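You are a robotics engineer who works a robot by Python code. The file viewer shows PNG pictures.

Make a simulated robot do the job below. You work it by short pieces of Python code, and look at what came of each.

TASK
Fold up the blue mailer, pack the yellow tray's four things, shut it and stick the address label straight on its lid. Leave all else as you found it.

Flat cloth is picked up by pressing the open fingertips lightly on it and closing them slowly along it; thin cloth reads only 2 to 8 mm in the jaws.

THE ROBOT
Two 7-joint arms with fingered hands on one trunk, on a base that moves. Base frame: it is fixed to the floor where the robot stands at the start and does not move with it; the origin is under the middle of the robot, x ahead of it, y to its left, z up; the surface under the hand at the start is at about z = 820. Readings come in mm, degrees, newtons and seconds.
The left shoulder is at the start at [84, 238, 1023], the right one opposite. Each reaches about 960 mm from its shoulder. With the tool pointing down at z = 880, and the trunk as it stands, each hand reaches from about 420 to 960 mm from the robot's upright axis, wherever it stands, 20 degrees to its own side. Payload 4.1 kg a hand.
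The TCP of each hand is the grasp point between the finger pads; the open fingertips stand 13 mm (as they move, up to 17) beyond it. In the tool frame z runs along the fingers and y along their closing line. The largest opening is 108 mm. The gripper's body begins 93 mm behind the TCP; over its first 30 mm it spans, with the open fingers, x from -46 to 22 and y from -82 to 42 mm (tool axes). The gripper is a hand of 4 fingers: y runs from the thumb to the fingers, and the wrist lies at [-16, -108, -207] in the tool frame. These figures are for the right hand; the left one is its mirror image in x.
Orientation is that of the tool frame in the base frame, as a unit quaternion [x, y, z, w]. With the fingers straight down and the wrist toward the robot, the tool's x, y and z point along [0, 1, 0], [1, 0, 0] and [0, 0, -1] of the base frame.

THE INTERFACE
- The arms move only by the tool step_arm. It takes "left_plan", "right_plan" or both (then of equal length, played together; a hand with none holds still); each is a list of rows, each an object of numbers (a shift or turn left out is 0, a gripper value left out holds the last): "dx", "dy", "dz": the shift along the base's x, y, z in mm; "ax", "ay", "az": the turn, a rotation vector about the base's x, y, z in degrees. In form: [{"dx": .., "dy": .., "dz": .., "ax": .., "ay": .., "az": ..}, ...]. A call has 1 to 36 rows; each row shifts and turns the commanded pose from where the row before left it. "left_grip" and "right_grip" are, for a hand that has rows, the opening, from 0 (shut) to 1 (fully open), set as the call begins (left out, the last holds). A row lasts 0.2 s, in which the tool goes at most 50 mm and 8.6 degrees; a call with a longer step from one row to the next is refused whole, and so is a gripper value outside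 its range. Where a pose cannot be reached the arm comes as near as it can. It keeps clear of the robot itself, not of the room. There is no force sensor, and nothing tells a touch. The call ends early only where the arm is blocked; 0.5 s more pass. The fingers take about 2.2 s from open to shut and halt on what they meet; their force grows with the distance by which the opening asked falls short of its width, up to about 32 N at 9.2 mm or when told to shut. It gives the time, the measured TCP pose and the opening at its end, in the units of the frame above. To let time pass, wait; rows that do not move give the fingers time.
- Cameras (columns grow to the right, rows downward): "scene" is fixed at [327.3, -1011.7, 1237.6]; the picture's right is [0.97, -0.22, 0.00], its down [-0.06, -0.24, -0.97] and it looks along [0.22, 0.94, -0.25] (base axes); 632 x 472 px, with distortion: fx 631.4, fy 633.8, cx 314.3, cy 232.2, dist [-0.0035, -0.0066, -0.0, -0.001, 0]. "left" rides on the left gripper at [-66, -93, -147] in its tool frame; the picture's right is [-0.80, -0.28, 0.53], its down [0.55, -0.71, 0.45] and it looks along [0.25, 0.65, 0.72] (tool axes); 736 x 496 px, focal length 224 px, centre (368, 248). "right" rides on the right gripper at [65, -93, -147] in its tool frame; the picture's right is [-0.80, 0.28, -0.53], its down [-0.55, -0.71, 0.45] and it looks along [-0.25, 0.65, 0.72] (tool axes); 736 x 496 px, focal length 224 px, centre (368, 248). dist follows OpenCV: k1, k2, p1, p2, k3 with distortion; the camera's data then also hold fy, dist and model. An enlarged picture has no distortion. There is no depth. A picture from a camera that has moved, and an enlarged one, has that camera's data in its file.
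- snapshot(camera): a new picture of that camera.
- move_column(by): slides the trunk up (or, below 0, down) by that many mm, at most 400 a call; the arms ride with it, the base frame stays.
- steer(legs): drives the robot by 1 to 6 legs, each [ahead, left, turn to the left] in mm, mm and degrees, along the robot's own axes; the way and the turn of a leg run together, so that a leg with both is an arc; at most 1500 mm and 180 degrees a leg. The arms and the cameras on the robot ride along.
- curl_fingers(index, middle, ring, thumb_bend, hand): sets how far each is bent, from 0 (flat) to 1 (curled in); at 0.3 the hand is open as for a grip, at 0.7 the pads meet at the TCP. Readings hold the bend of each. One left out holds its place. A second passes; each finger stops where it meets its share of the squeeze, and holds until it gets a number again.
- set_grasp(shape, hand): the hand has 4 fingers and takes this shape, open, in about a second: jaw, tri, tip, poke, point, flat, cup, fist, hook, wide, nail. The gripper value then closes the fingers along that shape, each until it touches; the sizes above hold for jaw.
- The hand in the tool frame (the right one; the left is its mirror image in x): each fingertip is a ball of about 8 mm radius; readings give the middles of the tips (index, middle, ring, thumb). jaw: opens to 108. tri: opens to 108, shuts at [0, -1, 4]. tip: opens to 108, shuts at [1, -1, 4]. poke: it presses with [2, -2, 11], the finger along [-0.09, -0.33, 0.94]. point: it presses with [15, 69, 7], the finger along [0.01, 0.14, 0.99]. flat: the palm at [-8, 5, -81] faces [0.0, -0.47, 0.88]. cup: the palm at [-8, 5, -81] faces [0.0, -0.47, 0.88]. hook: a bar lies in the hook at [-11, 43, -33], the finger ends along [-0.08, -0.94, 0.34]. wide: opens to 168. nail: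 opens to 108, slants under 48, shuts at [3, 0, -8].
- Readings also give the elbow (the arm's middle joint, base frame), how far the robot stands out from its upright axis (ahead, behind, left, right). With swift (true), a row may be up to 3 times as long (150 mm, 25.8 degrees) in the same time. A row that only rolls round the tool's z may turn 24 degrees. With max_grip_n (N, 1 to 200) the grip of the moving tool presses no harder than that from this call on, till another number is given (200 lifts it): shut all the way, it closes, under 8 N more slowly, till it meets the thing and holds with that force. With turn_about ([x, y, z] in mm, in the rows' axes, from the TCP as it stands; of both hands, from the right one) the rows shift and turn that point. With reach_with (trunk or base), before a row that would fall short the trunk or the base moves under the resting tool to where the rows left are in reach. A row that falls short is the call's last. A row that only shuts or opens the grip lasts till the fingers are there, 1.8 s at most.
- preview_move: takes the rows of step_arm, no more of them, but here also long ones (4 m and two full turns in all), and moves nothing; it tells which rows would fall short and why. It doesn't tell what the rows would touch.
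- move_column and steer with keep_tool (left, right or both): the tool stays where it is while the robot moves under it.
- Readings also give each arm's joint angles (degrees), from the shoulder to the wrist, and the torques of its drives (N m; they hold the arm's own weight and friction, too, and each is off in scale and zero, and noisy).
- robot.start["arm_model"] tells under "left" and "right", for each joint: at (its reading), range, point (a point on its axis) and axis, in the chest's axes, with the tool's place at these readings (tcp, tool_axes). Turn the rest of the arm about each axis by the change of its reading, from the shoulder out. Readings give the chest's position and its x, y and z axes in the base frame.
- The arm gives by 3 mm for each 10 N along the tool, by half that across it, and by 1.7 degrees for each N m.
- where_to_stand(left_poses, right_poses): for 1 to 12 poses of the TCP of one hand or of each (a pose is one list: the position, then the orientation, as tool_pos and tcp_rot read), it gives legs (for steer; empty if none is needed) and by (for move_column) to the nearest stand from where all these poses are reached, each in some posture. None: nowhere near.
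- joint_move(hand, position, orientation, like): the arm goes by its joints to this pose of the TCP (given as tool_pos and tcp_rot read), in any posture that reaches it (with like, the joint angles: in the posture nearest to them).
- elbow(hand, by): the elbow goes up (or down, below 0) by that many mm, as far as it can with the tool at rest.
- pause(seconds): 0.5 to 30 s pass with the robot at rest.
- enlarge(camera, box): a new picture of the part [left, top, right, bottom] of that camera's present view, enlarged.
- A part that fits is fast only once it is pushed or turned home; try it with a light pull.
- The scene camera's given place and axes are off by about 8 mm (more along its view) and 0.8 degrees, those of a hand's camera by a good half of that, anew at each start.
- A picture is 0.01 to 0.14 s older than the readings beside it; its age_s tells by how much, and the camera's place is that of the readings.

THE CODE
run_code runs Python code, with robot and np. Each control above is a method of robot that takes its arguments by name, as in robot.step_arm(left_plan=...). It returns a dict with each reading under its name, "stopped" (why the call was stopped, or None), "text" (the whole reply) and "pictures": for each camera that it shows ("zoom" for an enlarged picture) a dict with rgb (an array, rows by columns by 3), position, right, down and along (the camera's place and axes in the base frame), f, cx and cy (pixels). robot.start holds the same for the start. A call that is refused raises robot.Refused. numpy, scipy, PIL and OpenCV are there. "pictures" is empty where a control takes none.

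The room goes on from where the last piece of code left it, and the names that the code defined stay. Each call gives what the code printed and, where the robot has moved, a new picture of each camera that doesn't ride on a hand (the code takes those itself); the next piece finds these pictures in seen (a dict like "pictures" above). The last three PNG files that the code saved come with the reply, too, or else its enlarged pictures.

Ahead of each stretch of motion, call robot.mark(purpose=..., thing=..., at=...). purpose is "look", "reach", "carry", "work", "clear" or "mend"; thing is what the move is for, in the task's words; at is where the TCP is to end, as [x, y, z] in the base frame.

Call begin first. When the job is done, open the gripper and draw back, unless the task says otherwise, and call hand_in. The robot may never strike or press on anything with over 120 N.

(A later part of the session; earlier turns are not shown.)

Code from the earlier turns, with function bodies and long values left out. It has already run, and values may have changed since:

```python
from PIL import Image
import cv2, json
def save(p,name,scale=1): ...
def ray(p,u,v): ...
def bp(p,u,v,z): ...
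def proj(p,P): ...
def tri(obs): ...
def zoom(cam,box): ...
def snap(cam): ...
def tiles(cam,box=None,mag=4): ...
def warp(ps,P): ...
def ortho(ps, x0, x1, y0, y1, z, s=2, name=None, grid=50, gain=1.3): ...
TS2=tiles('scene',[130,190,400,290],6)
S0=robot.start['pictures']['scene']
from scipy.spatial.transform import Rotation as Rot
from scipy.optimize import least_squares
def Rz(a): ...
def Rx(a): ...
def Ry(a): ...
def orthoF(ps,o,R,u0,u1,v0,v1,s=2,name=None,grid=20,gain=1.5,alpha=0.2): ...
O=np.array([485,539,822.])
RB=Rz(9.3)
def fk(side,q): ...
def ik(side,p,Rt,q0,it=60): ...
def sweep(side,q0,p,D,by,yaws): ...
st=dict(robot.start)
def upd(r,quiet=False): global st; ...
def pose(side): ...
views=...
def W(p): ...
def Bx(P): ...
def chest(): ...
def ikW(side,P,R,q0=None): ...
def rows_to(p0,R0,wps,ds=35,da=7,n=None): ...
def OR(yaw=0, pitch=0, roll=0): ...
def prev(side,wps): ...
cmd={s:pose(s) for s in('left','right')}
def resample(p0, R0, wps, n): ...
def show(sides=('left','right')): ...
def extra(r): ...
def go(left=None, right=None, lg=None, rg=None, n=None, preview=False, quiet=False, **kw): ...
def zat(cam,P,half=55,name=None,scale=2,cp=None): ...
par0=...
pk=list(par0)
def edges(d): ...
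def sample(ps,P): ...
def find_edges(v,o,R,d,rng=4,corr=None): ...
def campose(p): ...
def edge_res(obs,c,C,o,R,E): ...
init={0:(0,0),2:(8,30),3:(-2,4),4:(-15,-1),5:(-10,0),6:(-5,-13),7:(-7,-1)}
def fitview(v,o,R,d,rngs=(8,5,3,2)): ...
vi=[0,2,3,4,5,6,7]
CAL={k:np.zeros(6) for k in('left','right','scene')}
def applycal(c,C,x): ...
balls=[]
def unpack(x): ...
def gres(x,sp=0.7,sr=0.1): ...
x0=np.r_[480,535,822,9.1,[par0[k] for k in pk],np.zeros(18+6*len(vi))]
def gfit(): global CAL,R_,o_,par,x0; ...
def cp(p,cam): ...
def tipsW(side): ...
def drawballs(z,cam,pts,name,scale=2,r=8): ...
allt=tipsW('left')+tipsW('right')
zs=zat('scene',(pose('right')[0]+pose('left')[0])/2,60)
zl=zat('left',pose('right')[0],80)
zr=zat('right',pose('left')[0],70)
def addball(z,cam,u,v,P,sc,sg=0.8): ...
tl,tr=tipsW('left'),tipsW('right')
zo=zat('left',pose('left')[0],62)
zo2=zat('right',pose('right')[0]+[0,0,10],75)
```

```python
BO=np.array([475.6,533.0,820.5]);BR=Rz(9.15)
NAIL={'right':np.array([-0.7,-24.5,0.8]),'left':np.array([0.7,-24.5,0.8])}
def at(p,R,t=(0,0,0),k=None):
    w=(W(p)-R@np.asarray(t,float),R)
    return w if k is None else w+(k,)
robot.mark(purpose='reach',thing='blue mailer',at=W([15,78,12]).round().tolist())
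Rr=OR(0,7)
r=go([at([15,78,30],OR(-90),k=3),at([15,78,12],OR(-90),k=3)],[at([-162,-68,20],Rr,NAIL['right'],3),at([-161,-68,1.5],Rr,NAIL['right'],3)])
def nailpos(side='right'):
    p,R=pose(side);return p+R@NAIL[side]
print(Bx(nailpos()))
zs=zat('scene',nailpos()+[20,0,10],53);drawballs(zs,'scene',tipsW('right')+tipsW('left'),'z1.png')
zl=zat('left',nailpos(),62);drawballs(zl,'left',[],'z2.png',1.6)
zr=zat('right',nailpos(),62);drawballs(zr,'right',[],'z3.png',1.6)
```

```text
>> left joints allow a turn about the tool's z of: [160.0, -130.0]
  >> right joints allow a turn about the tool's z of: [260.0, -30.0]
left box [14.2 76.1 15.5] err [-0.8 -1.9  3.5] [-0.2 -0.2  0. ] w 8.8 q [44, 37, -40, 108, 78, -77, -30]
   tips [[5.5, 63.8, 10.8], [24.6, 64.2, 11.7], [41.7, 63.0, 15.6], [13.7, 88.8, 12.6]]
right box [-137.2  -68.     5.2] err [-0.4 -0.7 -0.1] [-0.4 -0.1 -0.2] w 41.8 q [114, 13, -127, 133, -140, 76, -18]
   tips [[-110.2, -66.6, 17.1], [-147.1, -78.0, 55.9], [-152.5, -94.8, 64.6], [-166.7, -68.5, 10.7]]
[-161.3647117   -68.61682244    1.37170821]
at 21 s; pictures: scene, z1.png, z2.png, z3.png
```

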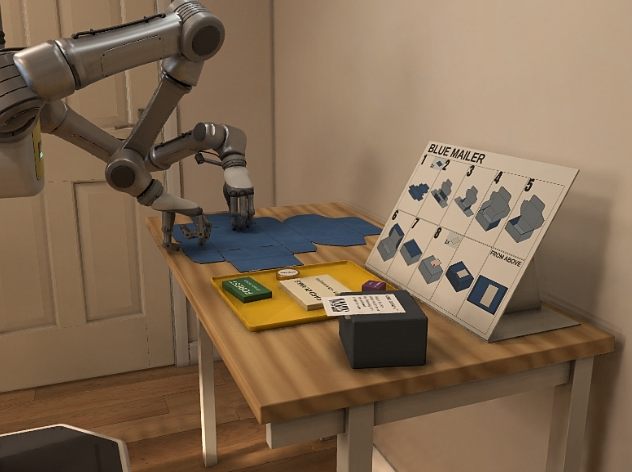

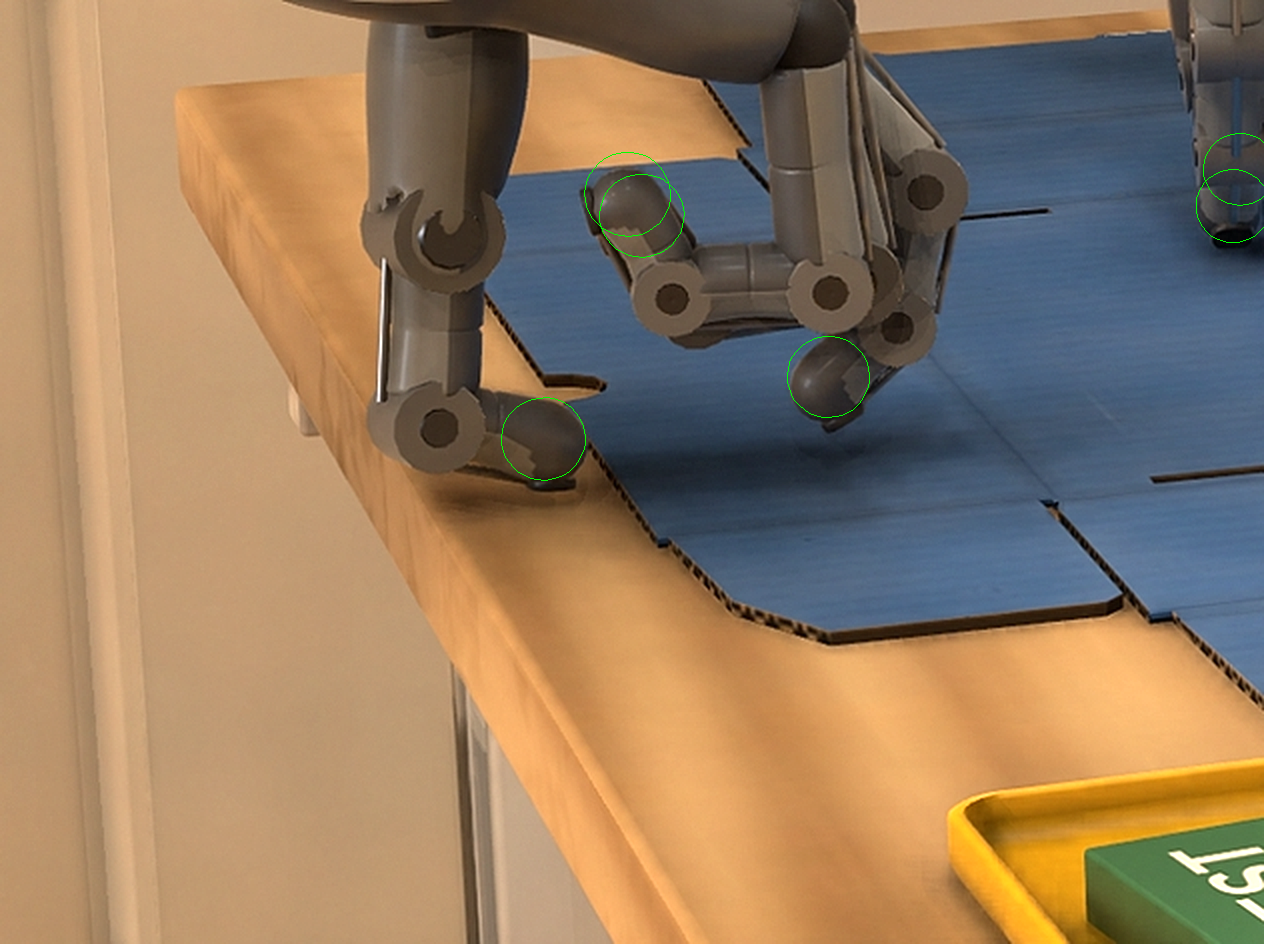

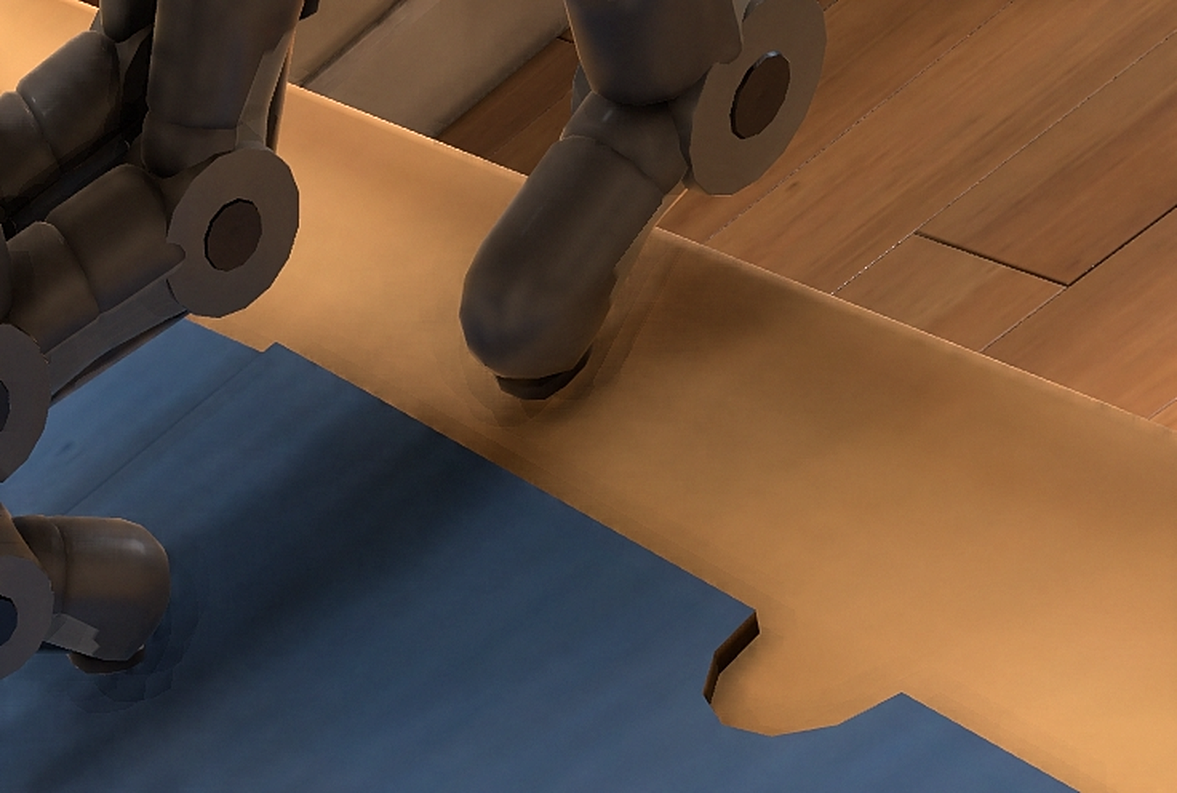

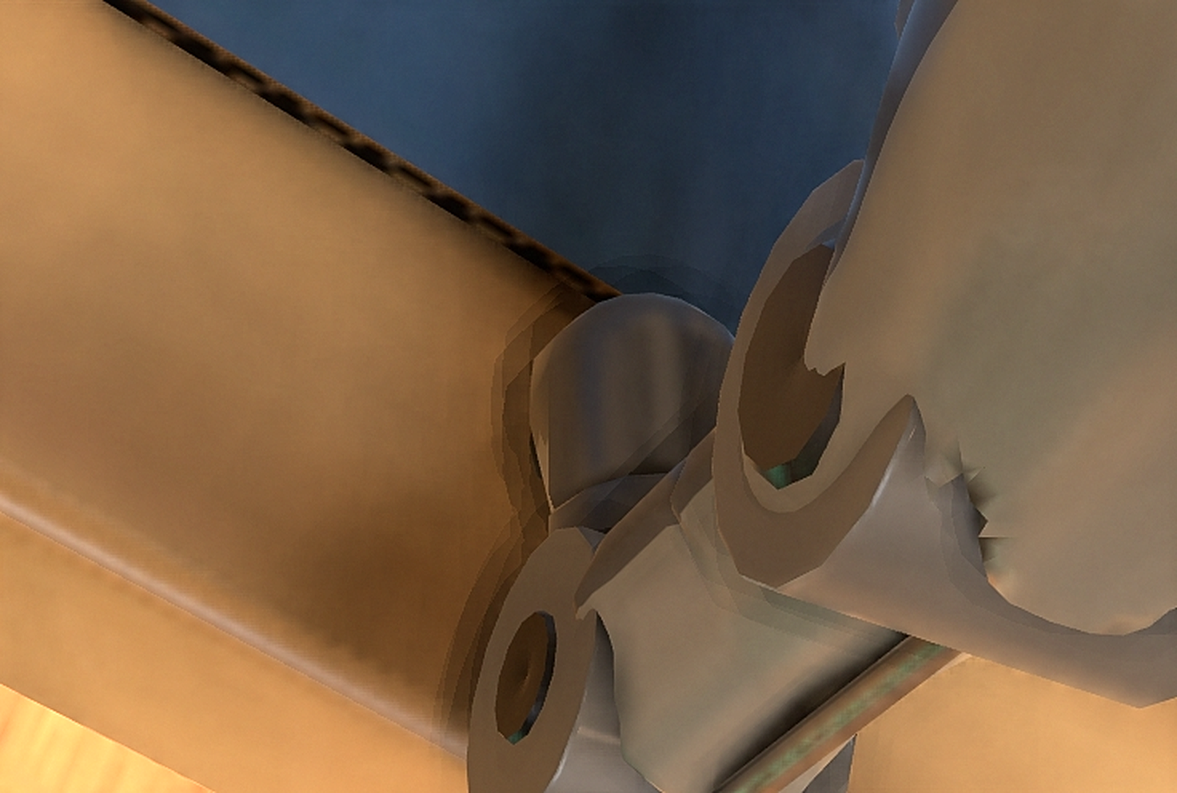

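```python
cmd['left']=(cmd['left'][0]+BR@np.array([-0.4,-1.9,3.0]),cmd['left'][1])
robot.mark(purpose='work',thing='blue mailer front wall',at=(W([-150,-68,0])-Rr@NAIL['right']).round().tolist())
tq0={s:np.array(st[s+'_joint torques']) for s in('left','right')}
r=go([at([14.6,76.1,11.5],OR(-90),k=2),at([14.6,76.1,11.5],OR(-90),k=4)],[at([-160,-68,-0.8],Rr,NAIL['right'],2),at([-150,-68,-0.8],Rr,NAIL['right'],4)])
print(Bx(nailpos()),st['right_fingertips'],st['left_fingertips'])
def wrench(side,dt):
    c,C=chest();P,R,pts,axs=fk(side,st[side+'_joint angles'])
    J=np.cross(axs,P-pts)/1000
    return (C@np.linalg.lstsq(J,dt,rcond=None)[0])@BR
for s in tq0: print(s,(np.array(st[s+'_joint torques'])-tq0[s]).round(2),wrench(s,np.array(st[s+'_joint torques'])-tq0[s]).round(1))
zs=zat('scene',nailpos()+[20,0,10],53);drawballs(zs,'scene',[],'z1.png')
zl=zat('left',nailpos(),62);drawballs(zl,'left',[],'z2.png',1.6)
zr=zat('right',nailpos(),62);drawballs(zr,'right',[],'z3.png',1.6)
```

```text
>> left joints allow a turn about the tool's z of: [160.0, -130.0]
  >> right joints allow a turn about the tool's z of: [280.0, -30.0]
left box [14.2 76.6 15.7] err [-0.4  0.5  4.2] [-0.  -0.3  0. ] w 7.2 q [44, 37, -40, 107, 78, -77, -30]
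   tips [[5.3, 64.8, 11.3], [24.6, 64.7, 11.9], [41.7, 63.5, 15.8], [14.7, 88.2, 12.4]]
right box [-127.5  -67.9    3.6] err [-1.7 -0.6  0.6] [-0.4  0.  -0.1] w 42.8 q [114, 14, -128, 132, -140, 74, -20]
   tips [[-100.6, -66.5, 15.4], [-137.3, -77.9, 54.4], [-142.6, -94.8, 63.0], [-159.3, -69.2, 8.8]]
[-151.74132605  -68.57875558   -0.1578915 ] [[1.3, 28.2, -8.5], [-10.4, -3.6, -51.5], [-27.3, -7.8, -60.6], [-1.4, -30.9, -9.0]] [[-8.9, 11.8, 4.4], [10.4, 11.9, 3.9], [27.5, 13.1, 0.1], [0.5, -11.6, 3.3]]
left [-3.01 -0.71 -2.3  -1.41  0.12 -0.58 -0.05] [ 0.5 -1.3 -6.8]
right [-0.23  1.44 -1.09 -0.93  0.19 -0.08 -0.12] [ 2.9 -1.8 -1.9]
at 23 s; pictures: scene, z1.png, z2.png, z3.png
```

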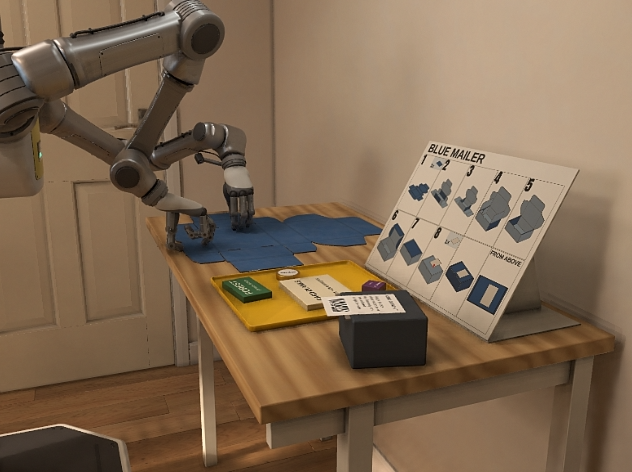

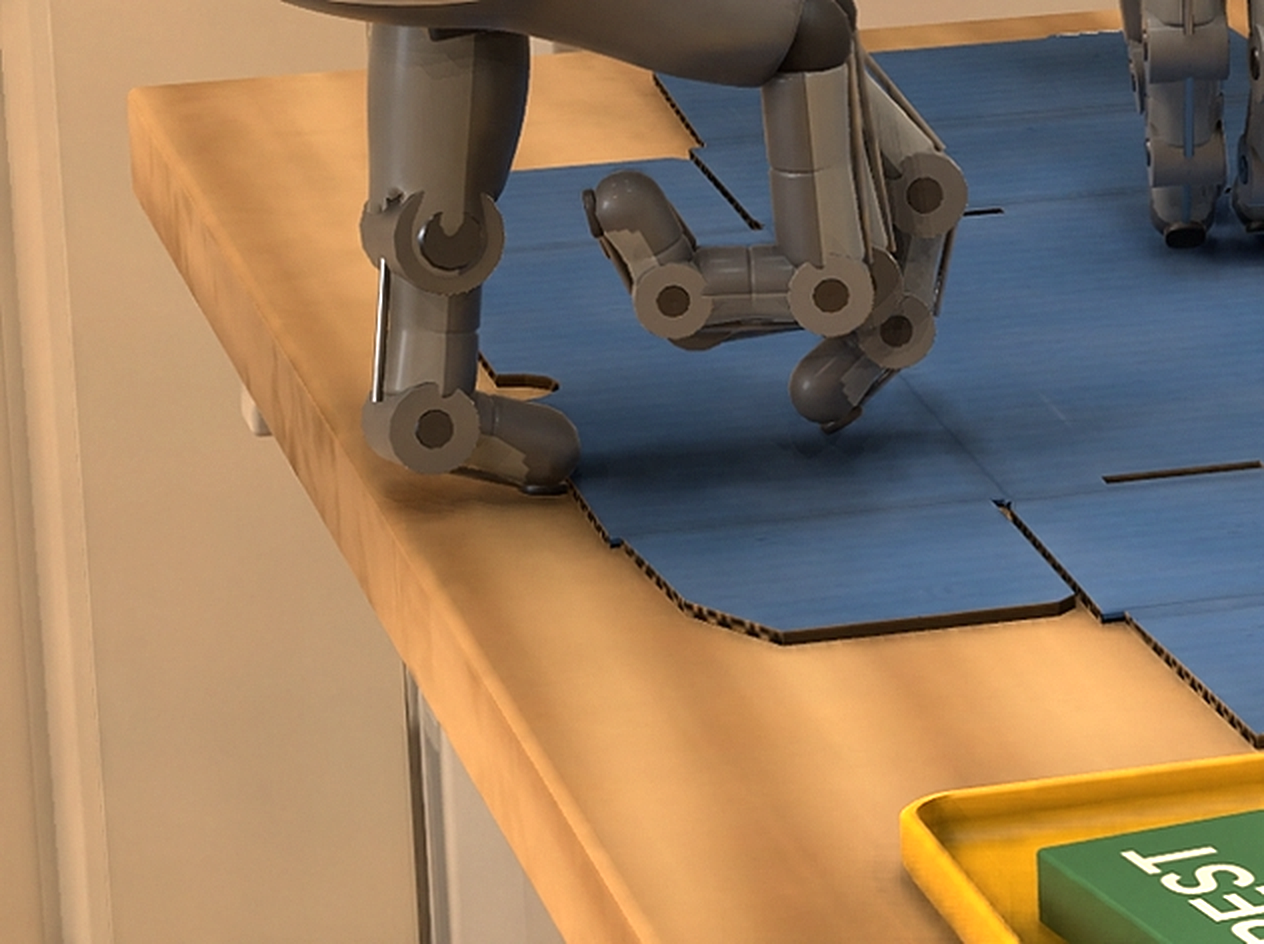

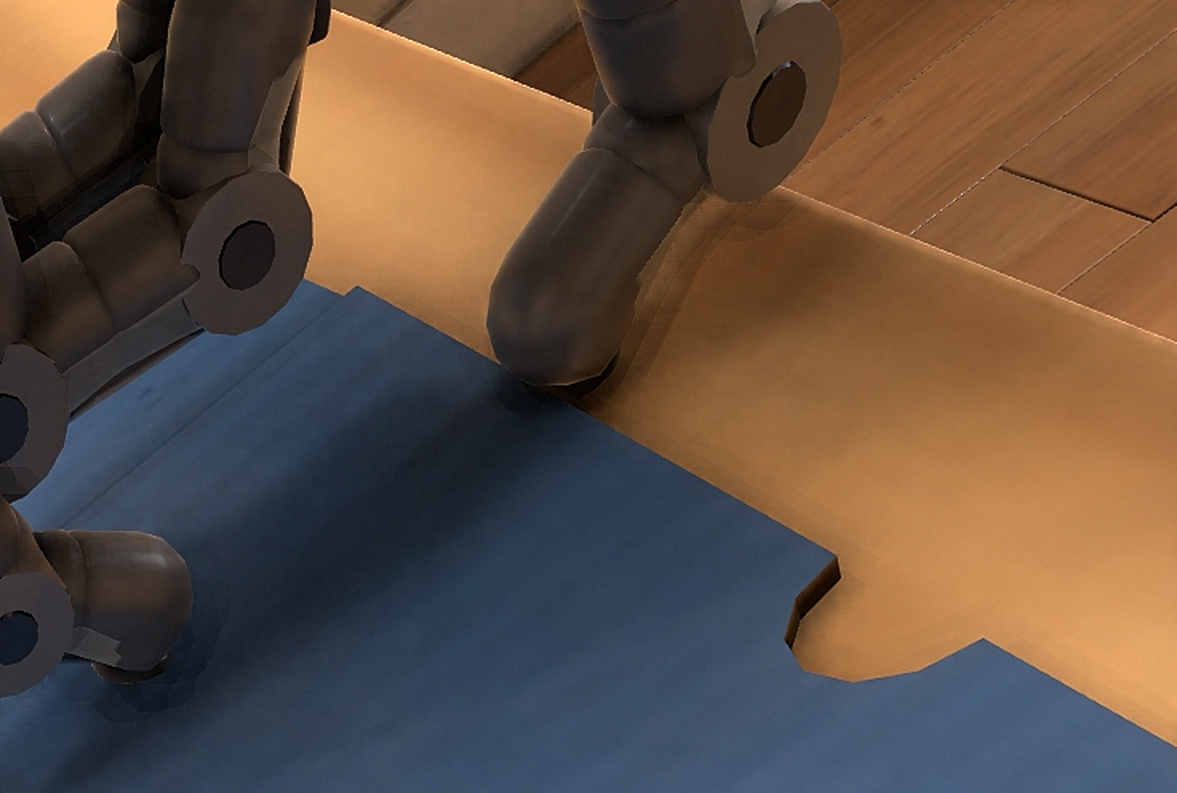

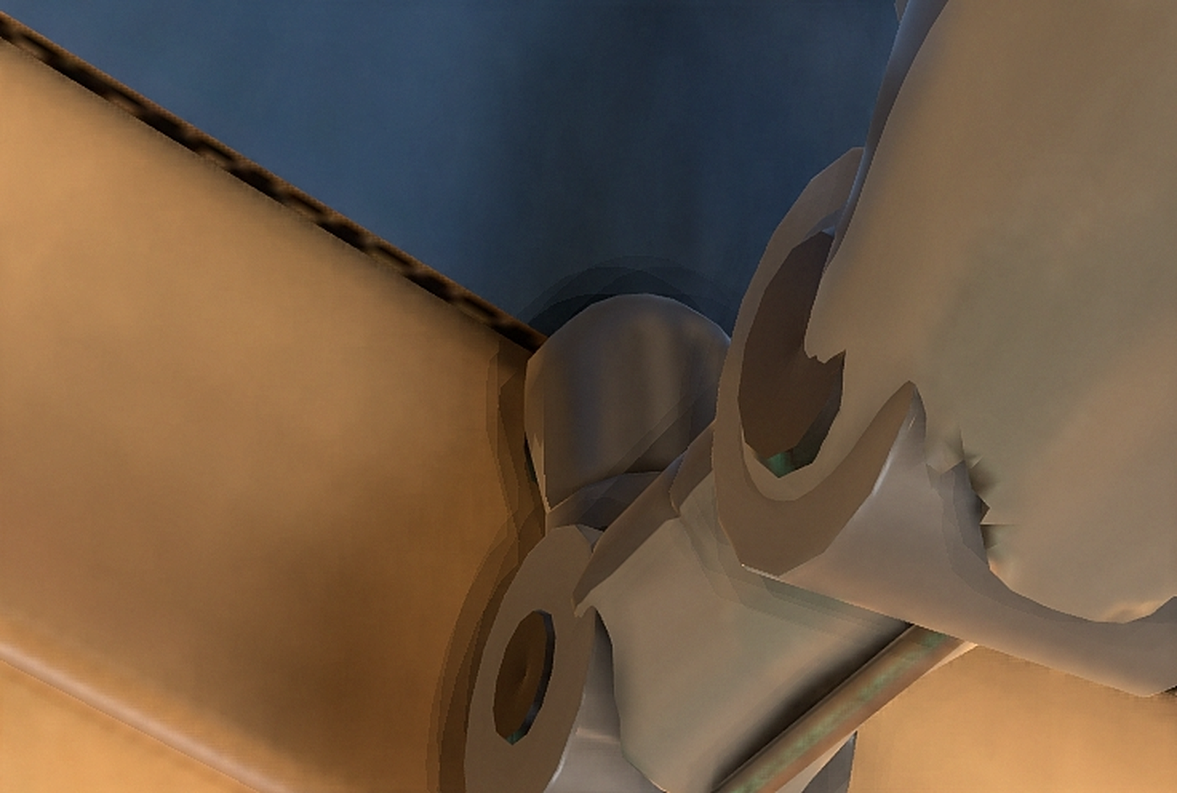

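```python
def arcF(a,r,off=0,v=-68):  # front wall: radius r, off = outside of the panel
    a=np.radians(a);return [-76.3-r*np.cos(a)-off*np.sin(a),v,1.2+r*np.sin(a)-off*np.cos(a)]
robot.mark(purpose='work',thing='blue mailer front wall',at=(W(arcF(25,72.5,2))-Rr@NAIL['right']).round().tolist())
r=go(None,[at(arcF(a,72.5,2),Rr,NAIL['right'],1) for a in (2,5,9,14,19,25)])
print(Bx(nailpos()),st['right_fingertips'])
zs=zat('scene',nailpos()+[20,0,-10],53);drawballs(zs,'scene',[],'z1.png')
zl=zat('left',nailpos(),90);drawballs(zl,'left',[],'z2.png',1.6)
```

```text
>> right joints allow a turn about the tool's z of: [350.0, -30.0]
right box [-119.2  -67.4   33.9] err [-0.6 -0.1  0.1] [-0.6 -0.1 -0. ] w 41.7 q [118, 17, -127, 133, -138, 71, -22]
   tips [[-92.3, -66.0, 45.8], [-129.2, -77.3, 84.7], [-134.5, -94.1, 93.3], [-149.4, -68.5, 39.7]]
[-143.4471171   -68.13413487   30.07990863] [[1.3, 28.2, -8.5], [-10.4, -3.6, -51.5], [-27.3, -7.8, -60.6], [-1.2, -29.2, -9.5]]
at 24 s; pictures: scene, z1.png, z2.png
```

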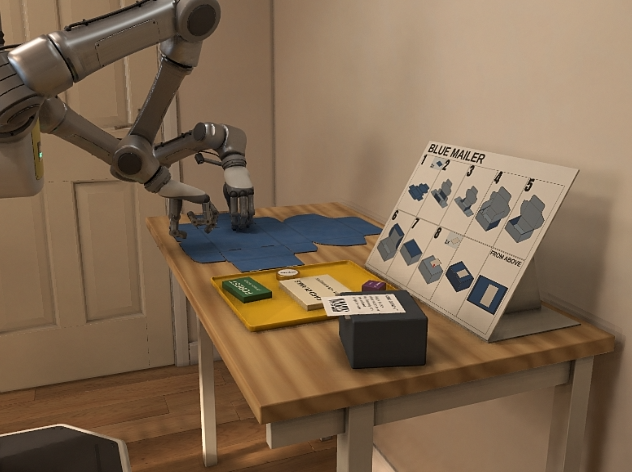

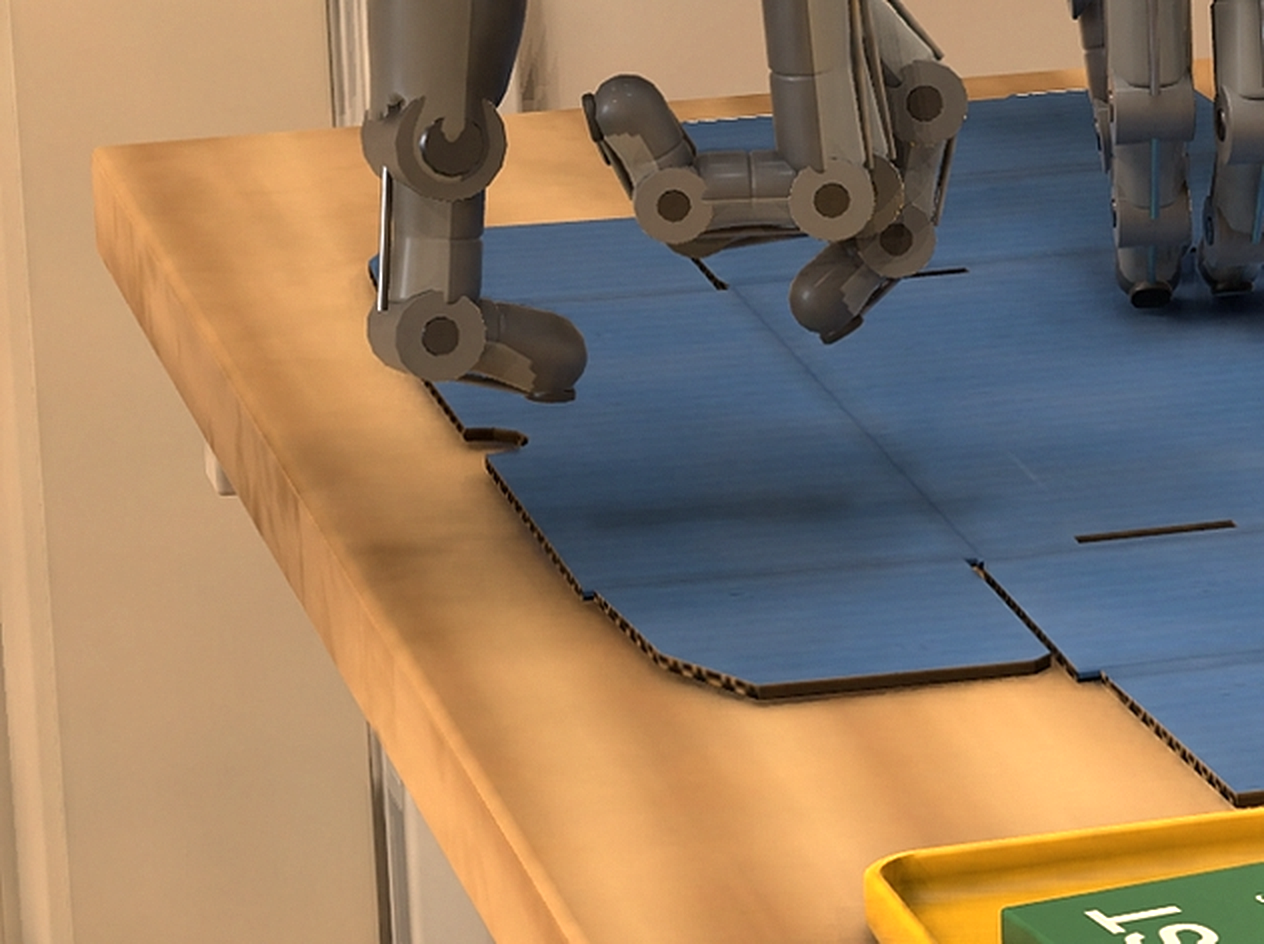

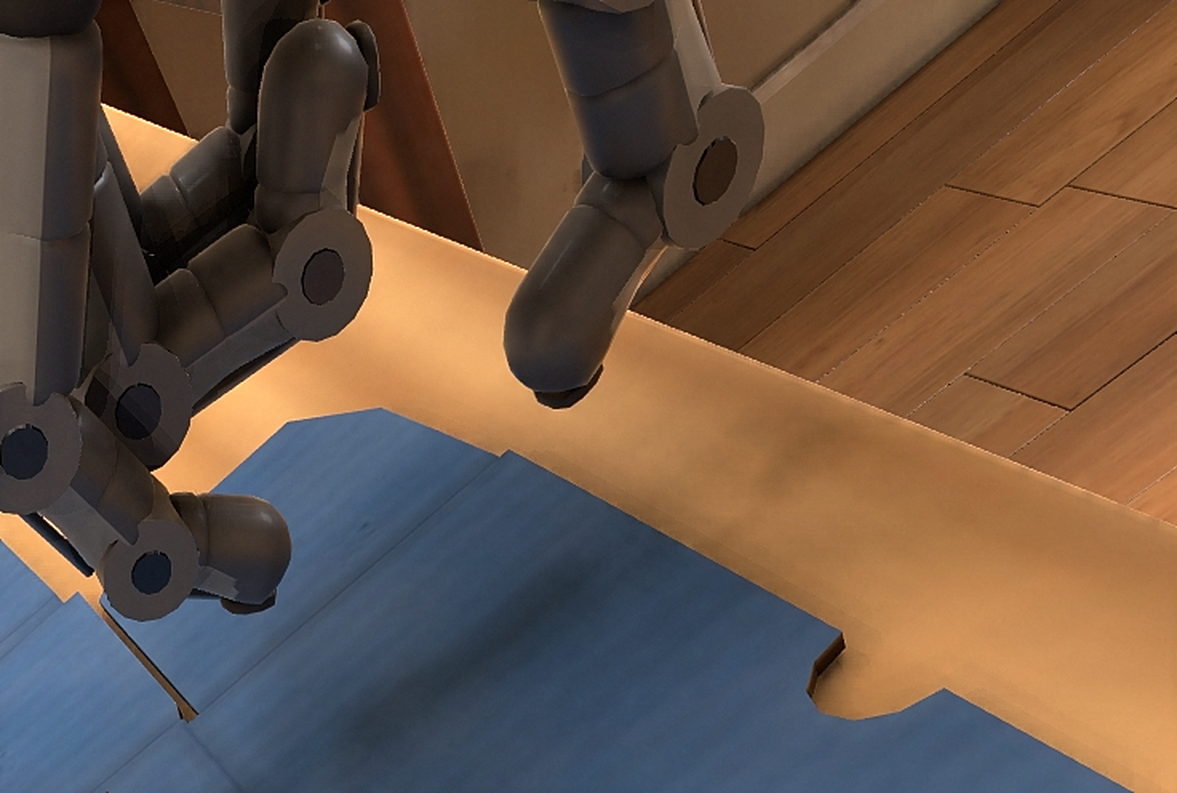

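```python
z=zoom('scene',[160,228,265,290]);save(z,'z1.png',2.3)
TSn=tiles('scene',[130,190,400,290],6)
def ctiles(ps,cam): return [cp(p,cam) for p in ps]
a=orthoF(ctiles(TS2,'scene'),BO+[0,0,2.4],BR,-180,-60,-220,220,s=3,grid=20)
b=orthoF(ctiles(TSn,'scene'),BO+[0,0,2.4],BR,-180,-60,-220,220,s=3,grid=20)
Image.fromarray(np.vstack([a,b])).save('o1.png')
```

```text
at 24 s; pictures: z1.png, o1.png
```

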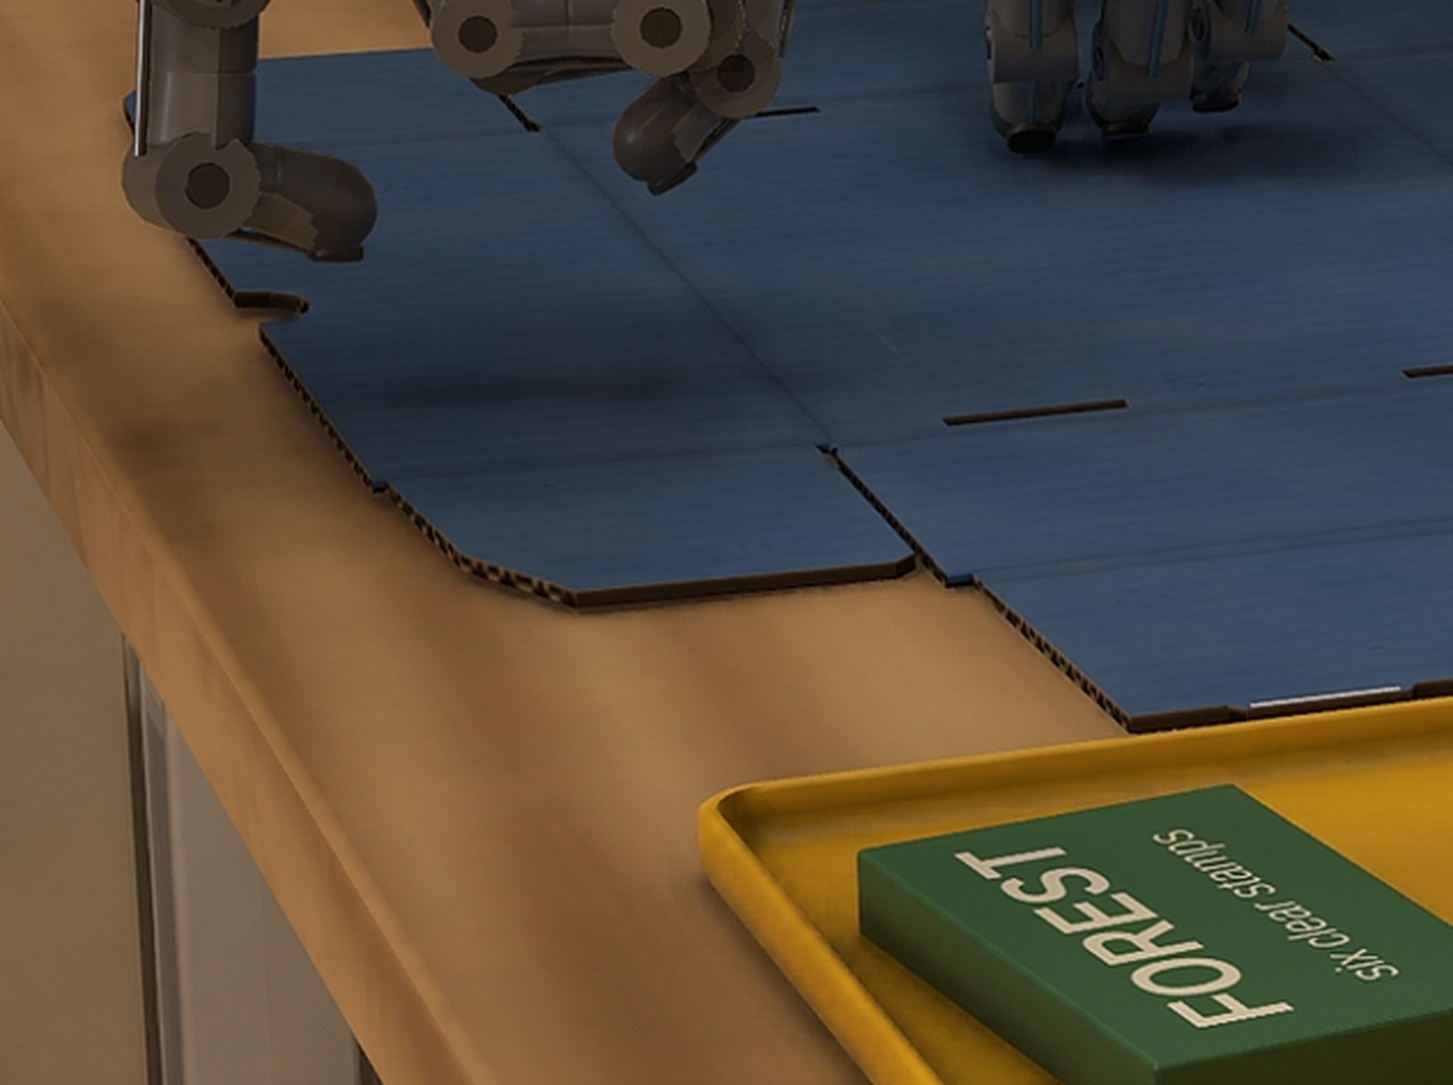

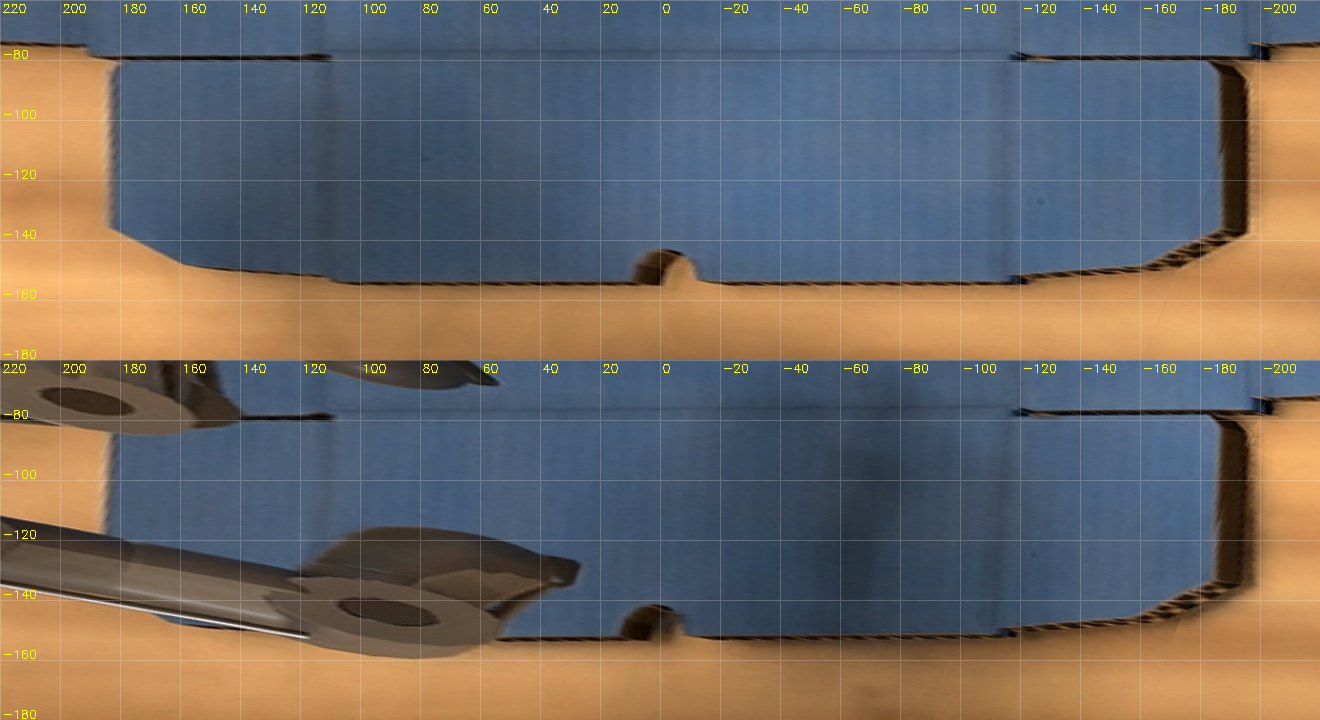

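```python
TH=2.4
def fit_blank(tsets,keep=lambda e:True,rngs=(5,3,2),setit=True):
    global BO,BR
    o=BO+[0,0,TH];R=BR;E=edges(par)
    for rng in rngs:
        data=[]
        for cam,ps in tsets:
            v=dict(cam=cam,ps=ctiles(ps,cam));obs=[ob for ob in find_edges(v,o,R,par,rng) if keep(E[ob[0]])]
            if obs: data.append((obs,)+campose(v['ps'][0]))
        f=lambda x: np.concatenate([edge_res(obs,c,C,o+[x[0],x[1],0],Rz(x[2])@R,E) for obs,c,C in data]+[x/20])
        s=least_squares(f,np.zeros(3),loss='soft_l1',f_scale=0.5);o=o+[s.x[0],s.x[1],0];R=Rz(s.x[2])@R
    print('n',[len(d[0]) for d in data],'med',np.median(np.abs(s.fun)).round(2),'shift',((o-BO)@BR)[:2].round(1),'yaw',np.degrees(np.arctan2(R[1,0],R[0,0])).round(2))
    if setit: BO=o-[0,0,TH];BR=R
Ta=tiles('left',None,2);Tb=tiles('right',None,2)
notfront=lambda e: max(e[0],e[2])>-78
fit_blank([('left',Ta)],notfront,setit=False);fit_blank([('right',Tb)],notfront,setit=False)
fit_blank([('left',Ta),('right',Tb)],notfront)
orthoF(ctiles(Ta,'left'),BO+[0,0,TH],BR,-200,120,-300,200,s=2.5,name='o1.png');
```

```text
n [35] med 0.07 shift [-1.   1.2] yaw 9.57
n [32] med 0.21 shift [ 1.  -0.9] yaw 9.38
n [21, 41] med 0.32 shift [-0.6 -1.2] yaw 9.52
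at 24 s; pictures: o1.png
```

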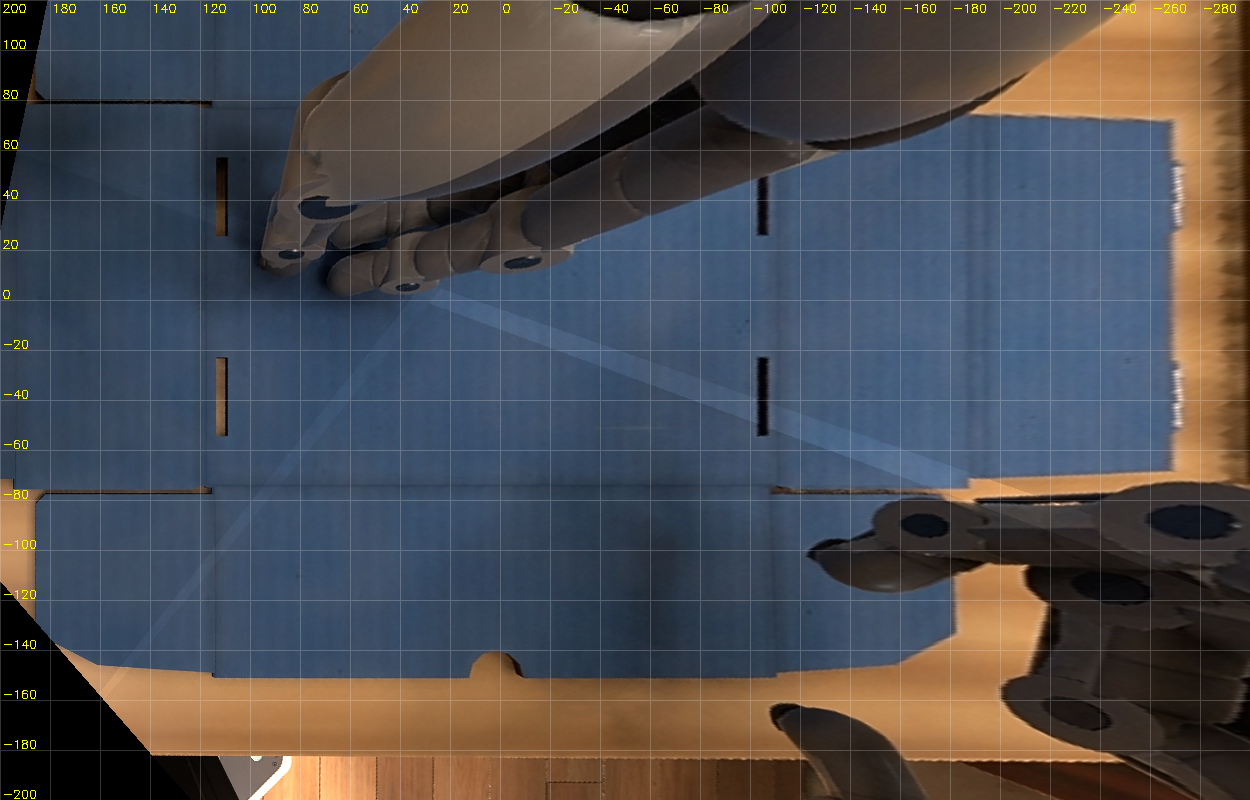

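```python
BO=np.array([475.6,533.0,820.5]);BR=Rz(9.15)
fit_blank([('scene',TS2)],notfront,setit=False)
fit_blank([('scene',TSn)],notfront)
print(BO)
```

```text
n [147] med 0.24 shift [-1.1 -2.4] yaw 9.16
n [110] med 0.21 shift [-0.6 -2.4] yaw 9.65
[475.4280332  530.51869774 820.5       ]
at 24 s; pictures: none, as the robot has not moved
```

```python
CAL['scene'][:3]+=campose(S0)[1].T@(Rz(9.15)@np.array([1.1,2.4,0]))
BO=np.array([475.6,533.0,820.5])+Rz(9.15)@np.array([0.5,0,0]);BR=Rz(9.64)
Rr=OR(0,6)
robot.mark(purpose='mend',thing='blue mailer front wall',at=(W([-150,-30,0])-Rr@NAIL['right']).round().tolist())
pl=(cmd['left'][0]+[0,0,-3],cmd['left'][1])
r=go([pl+(3,),pl+(7,)],[at([-160,-50,22],Rr,NAIL['right'],2),at([-160,-30,6],Rr,NAIL['right'],2),at([-159,-30,-1],Rr,NAIL['right'],2),at([-149.5,-30,-1],Rr,NAIL['right'],4)])
print(Bx(nailpos()),st['right_fingertips'],st['left_fingertips'])
zs=zat('scene',nailpos()+[20,0,10],53);drawballs(zs,'scene',[],'z1.png')
zl=zat('left',nailpos(),62);drawballs(zl,'left',[],'z2.png',1.6)
zr=zat('right',nailpos(),62);drawballs(zr,'right',[],'z3.png',1.6)
```

```text
>> left joints allow a turn about the tool's z of: [160.0, -120.0]
  >> right joints allow a turn about the tool's z of: [260.0, -170.0]
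left box [14.5 75.7 15.4] err [-0.3 -0.3  6.9] [ 0.1 -0.4  0. ] w 9.3 q [44, 37, -40, 107, 78, -77, -30]
   tips [[5.5, 63.9, 10.9], [24.8, 63.7, 11.5], [41.9, 62.3, 15.4], [14.6, 88.5, 12.3]]
right box [-127.2  -29.9    2.5] err [-2.  -0.6  0.1] [-0.2 -0.2  0. ] w 42.4 q [114, 13, -123, 127, -136, 72, -25]
   tips [[-100.1, -28.6, 14.0], [-136.3, -40.1, 53.4], [-141.5, -57.0, 62.0], [-158.5, -31.6, 8.1]]
[-151.469029    -30.62115102   -0.92499357] [[1.3, 28.2, -8.5], [-10.4, -3.6, -51.5], [-27.3, -7.8, -60.6], [-1.7, -30.5, -8.9]] [[-8.9, 11.8, 4.4], [10.4, 11.9, 3.9], [27.5, 13.1, 0.1], [0.0, -12.8, 3.1]]
at 27 s; pictures: scene, z1.png, z2.png, z3.png
```

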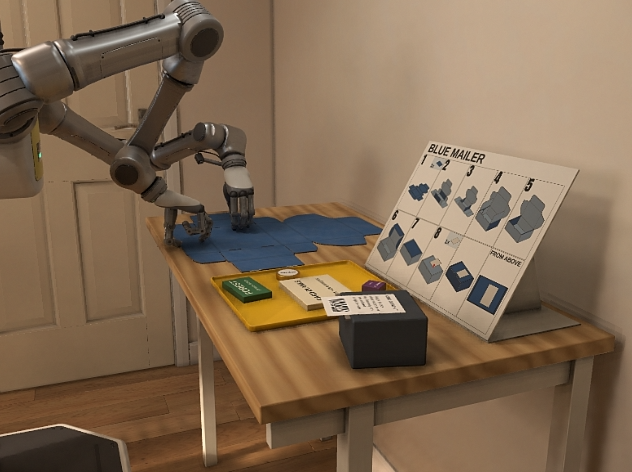

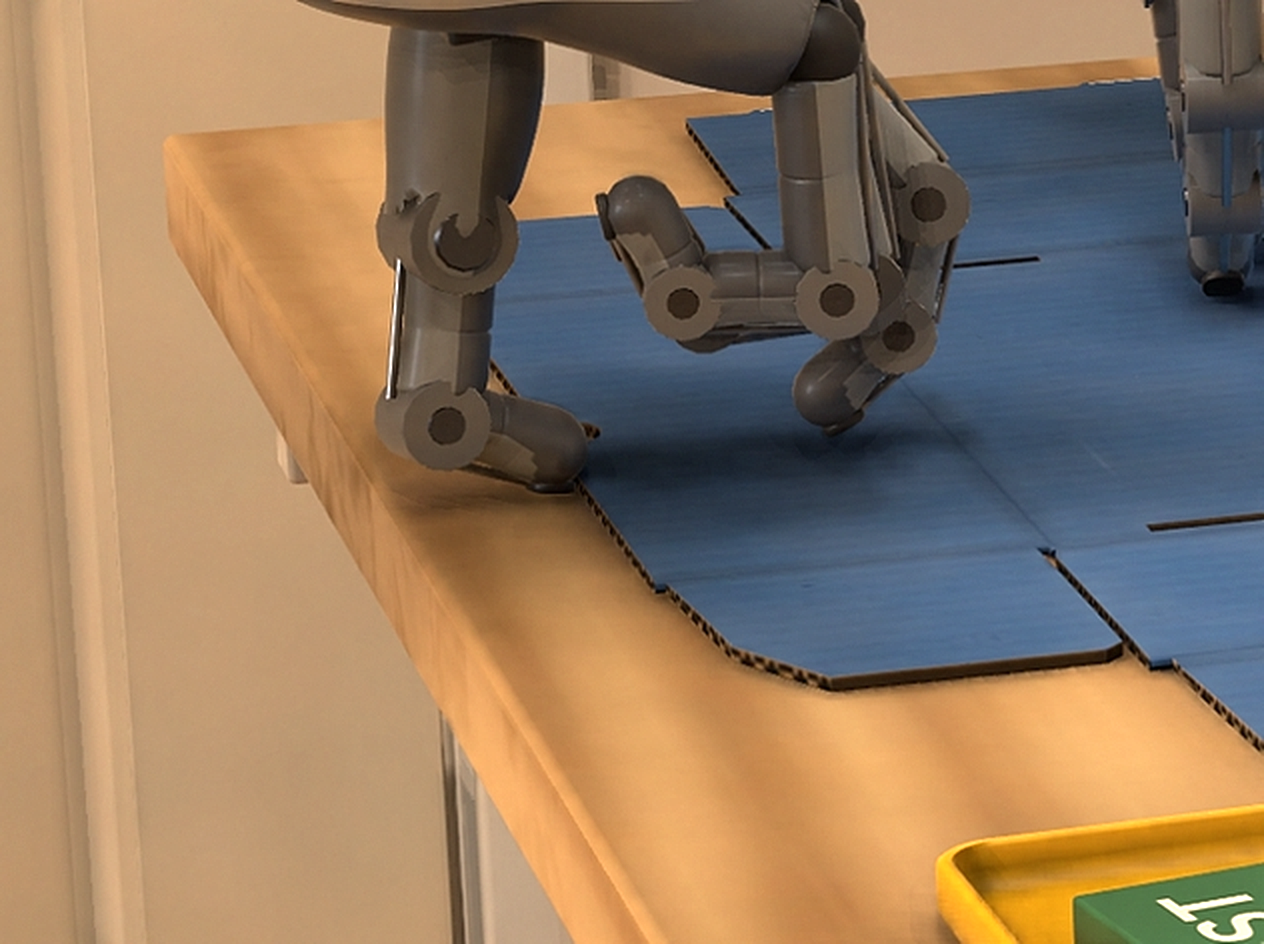

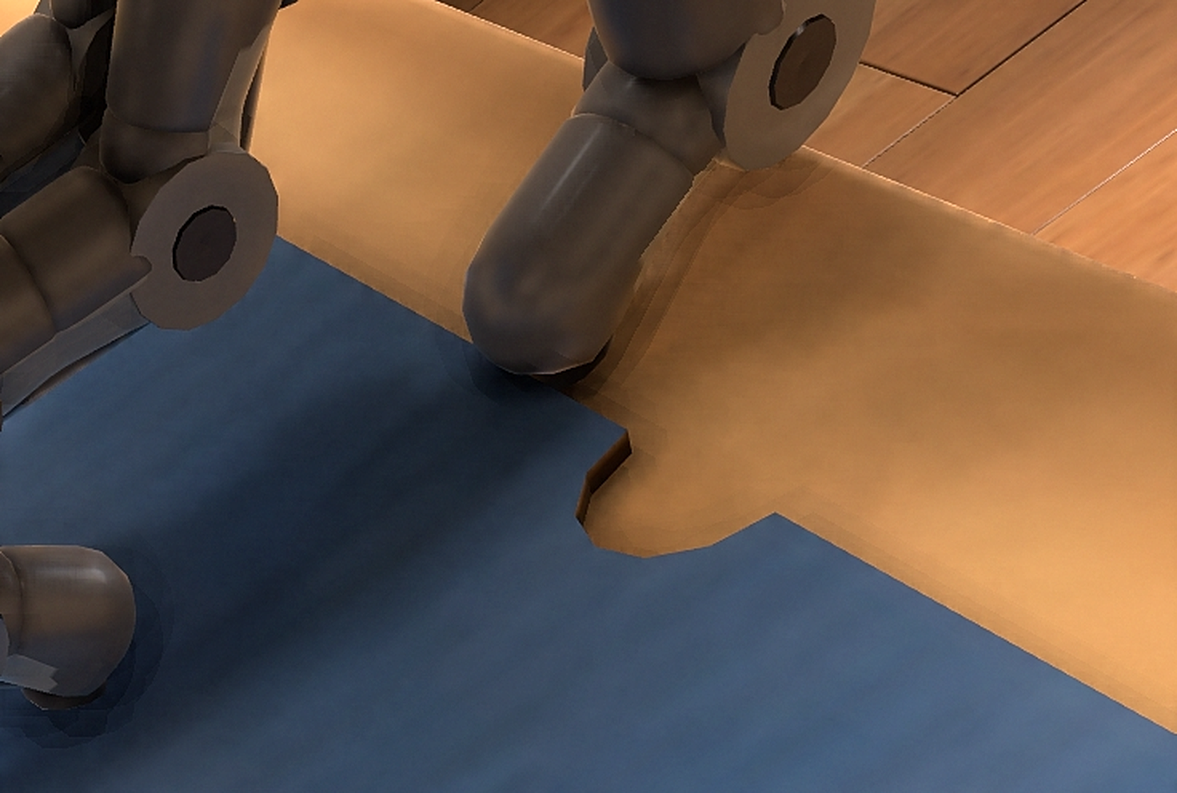

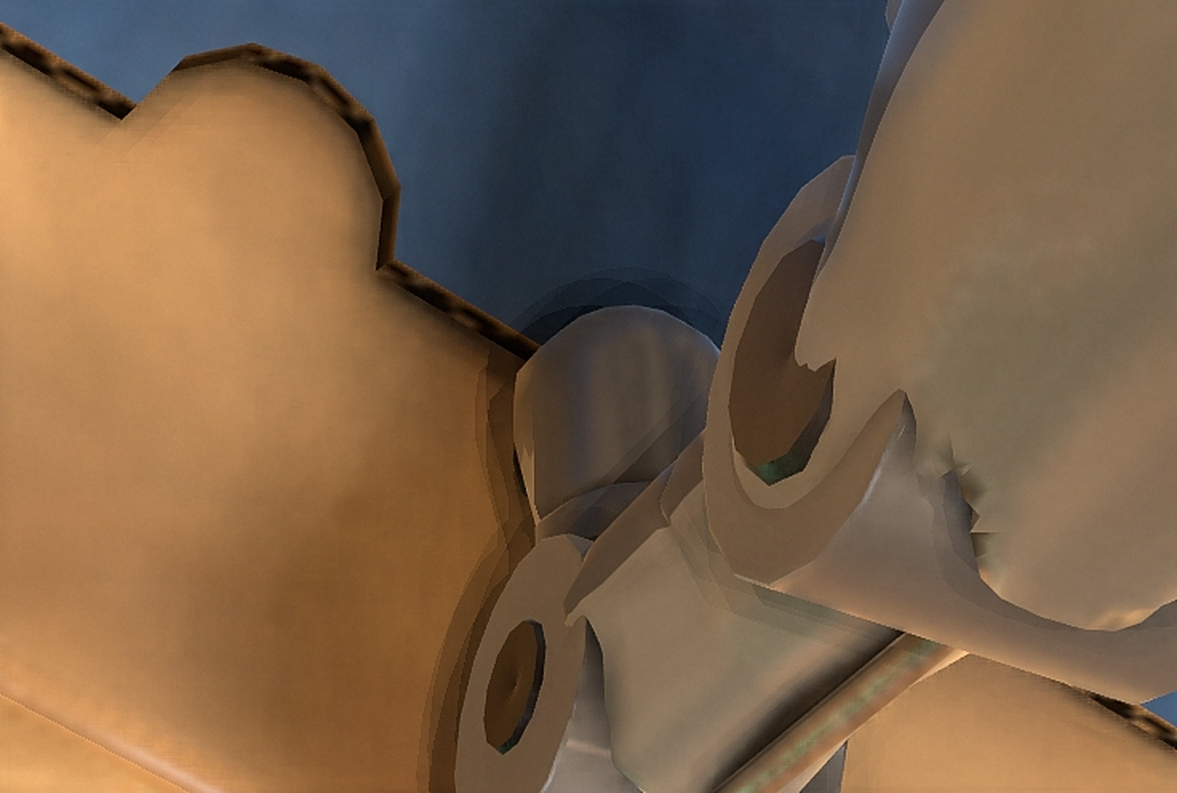

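```python
robot.mark(purpose='work',thing='blue mailer front wall',at=(W(arcF(32,68,2,-30))-Rr@NAIL['right']).round().tolist())
r=go(None,[at(arcF(a,rr,2,-30),Rr,NAIL['right'],1) for a,rr in ((0,69),(3,68),(8,67.5),(15,67.5),(23,67.5),(32,68))])
print(Bx(nailpos()),st['right_fingertips'])
z=zoom('scene',[160,200,265,279]);drawballs(z,'scene',[],'z1.png')
zl=zat('left',nailpos(),120);drawballs(zl,'left',[],'z2.png',1.6)
```

```text
>> right joints allow a turn about the tool's z of: [360.0, -170.0]
right box [-112.5  -29.4   38. ] err [-1.8 -0.1 -0.9] [-0.3 -0.2 -0.1] w 41.5 q [118, 18, -122, 128, -133, 69, -29]
   tips [[-85.4, -28.0, 49.5], [-121.7, -39.5, 88.9], [-126.9, -56.3, 97.5], [-142.2, -30.4, 43.6]]
[-136.7669218   -30.04088847   34.54637497] [[1.3, 28.2, -8.5], [-10.4, -3.6, -51.5], [-27.3, -7.8, -60.6], [-1.1, -28.9, -8.8]]
at 29 s; pictures: scene, z1.png, z2.png
```

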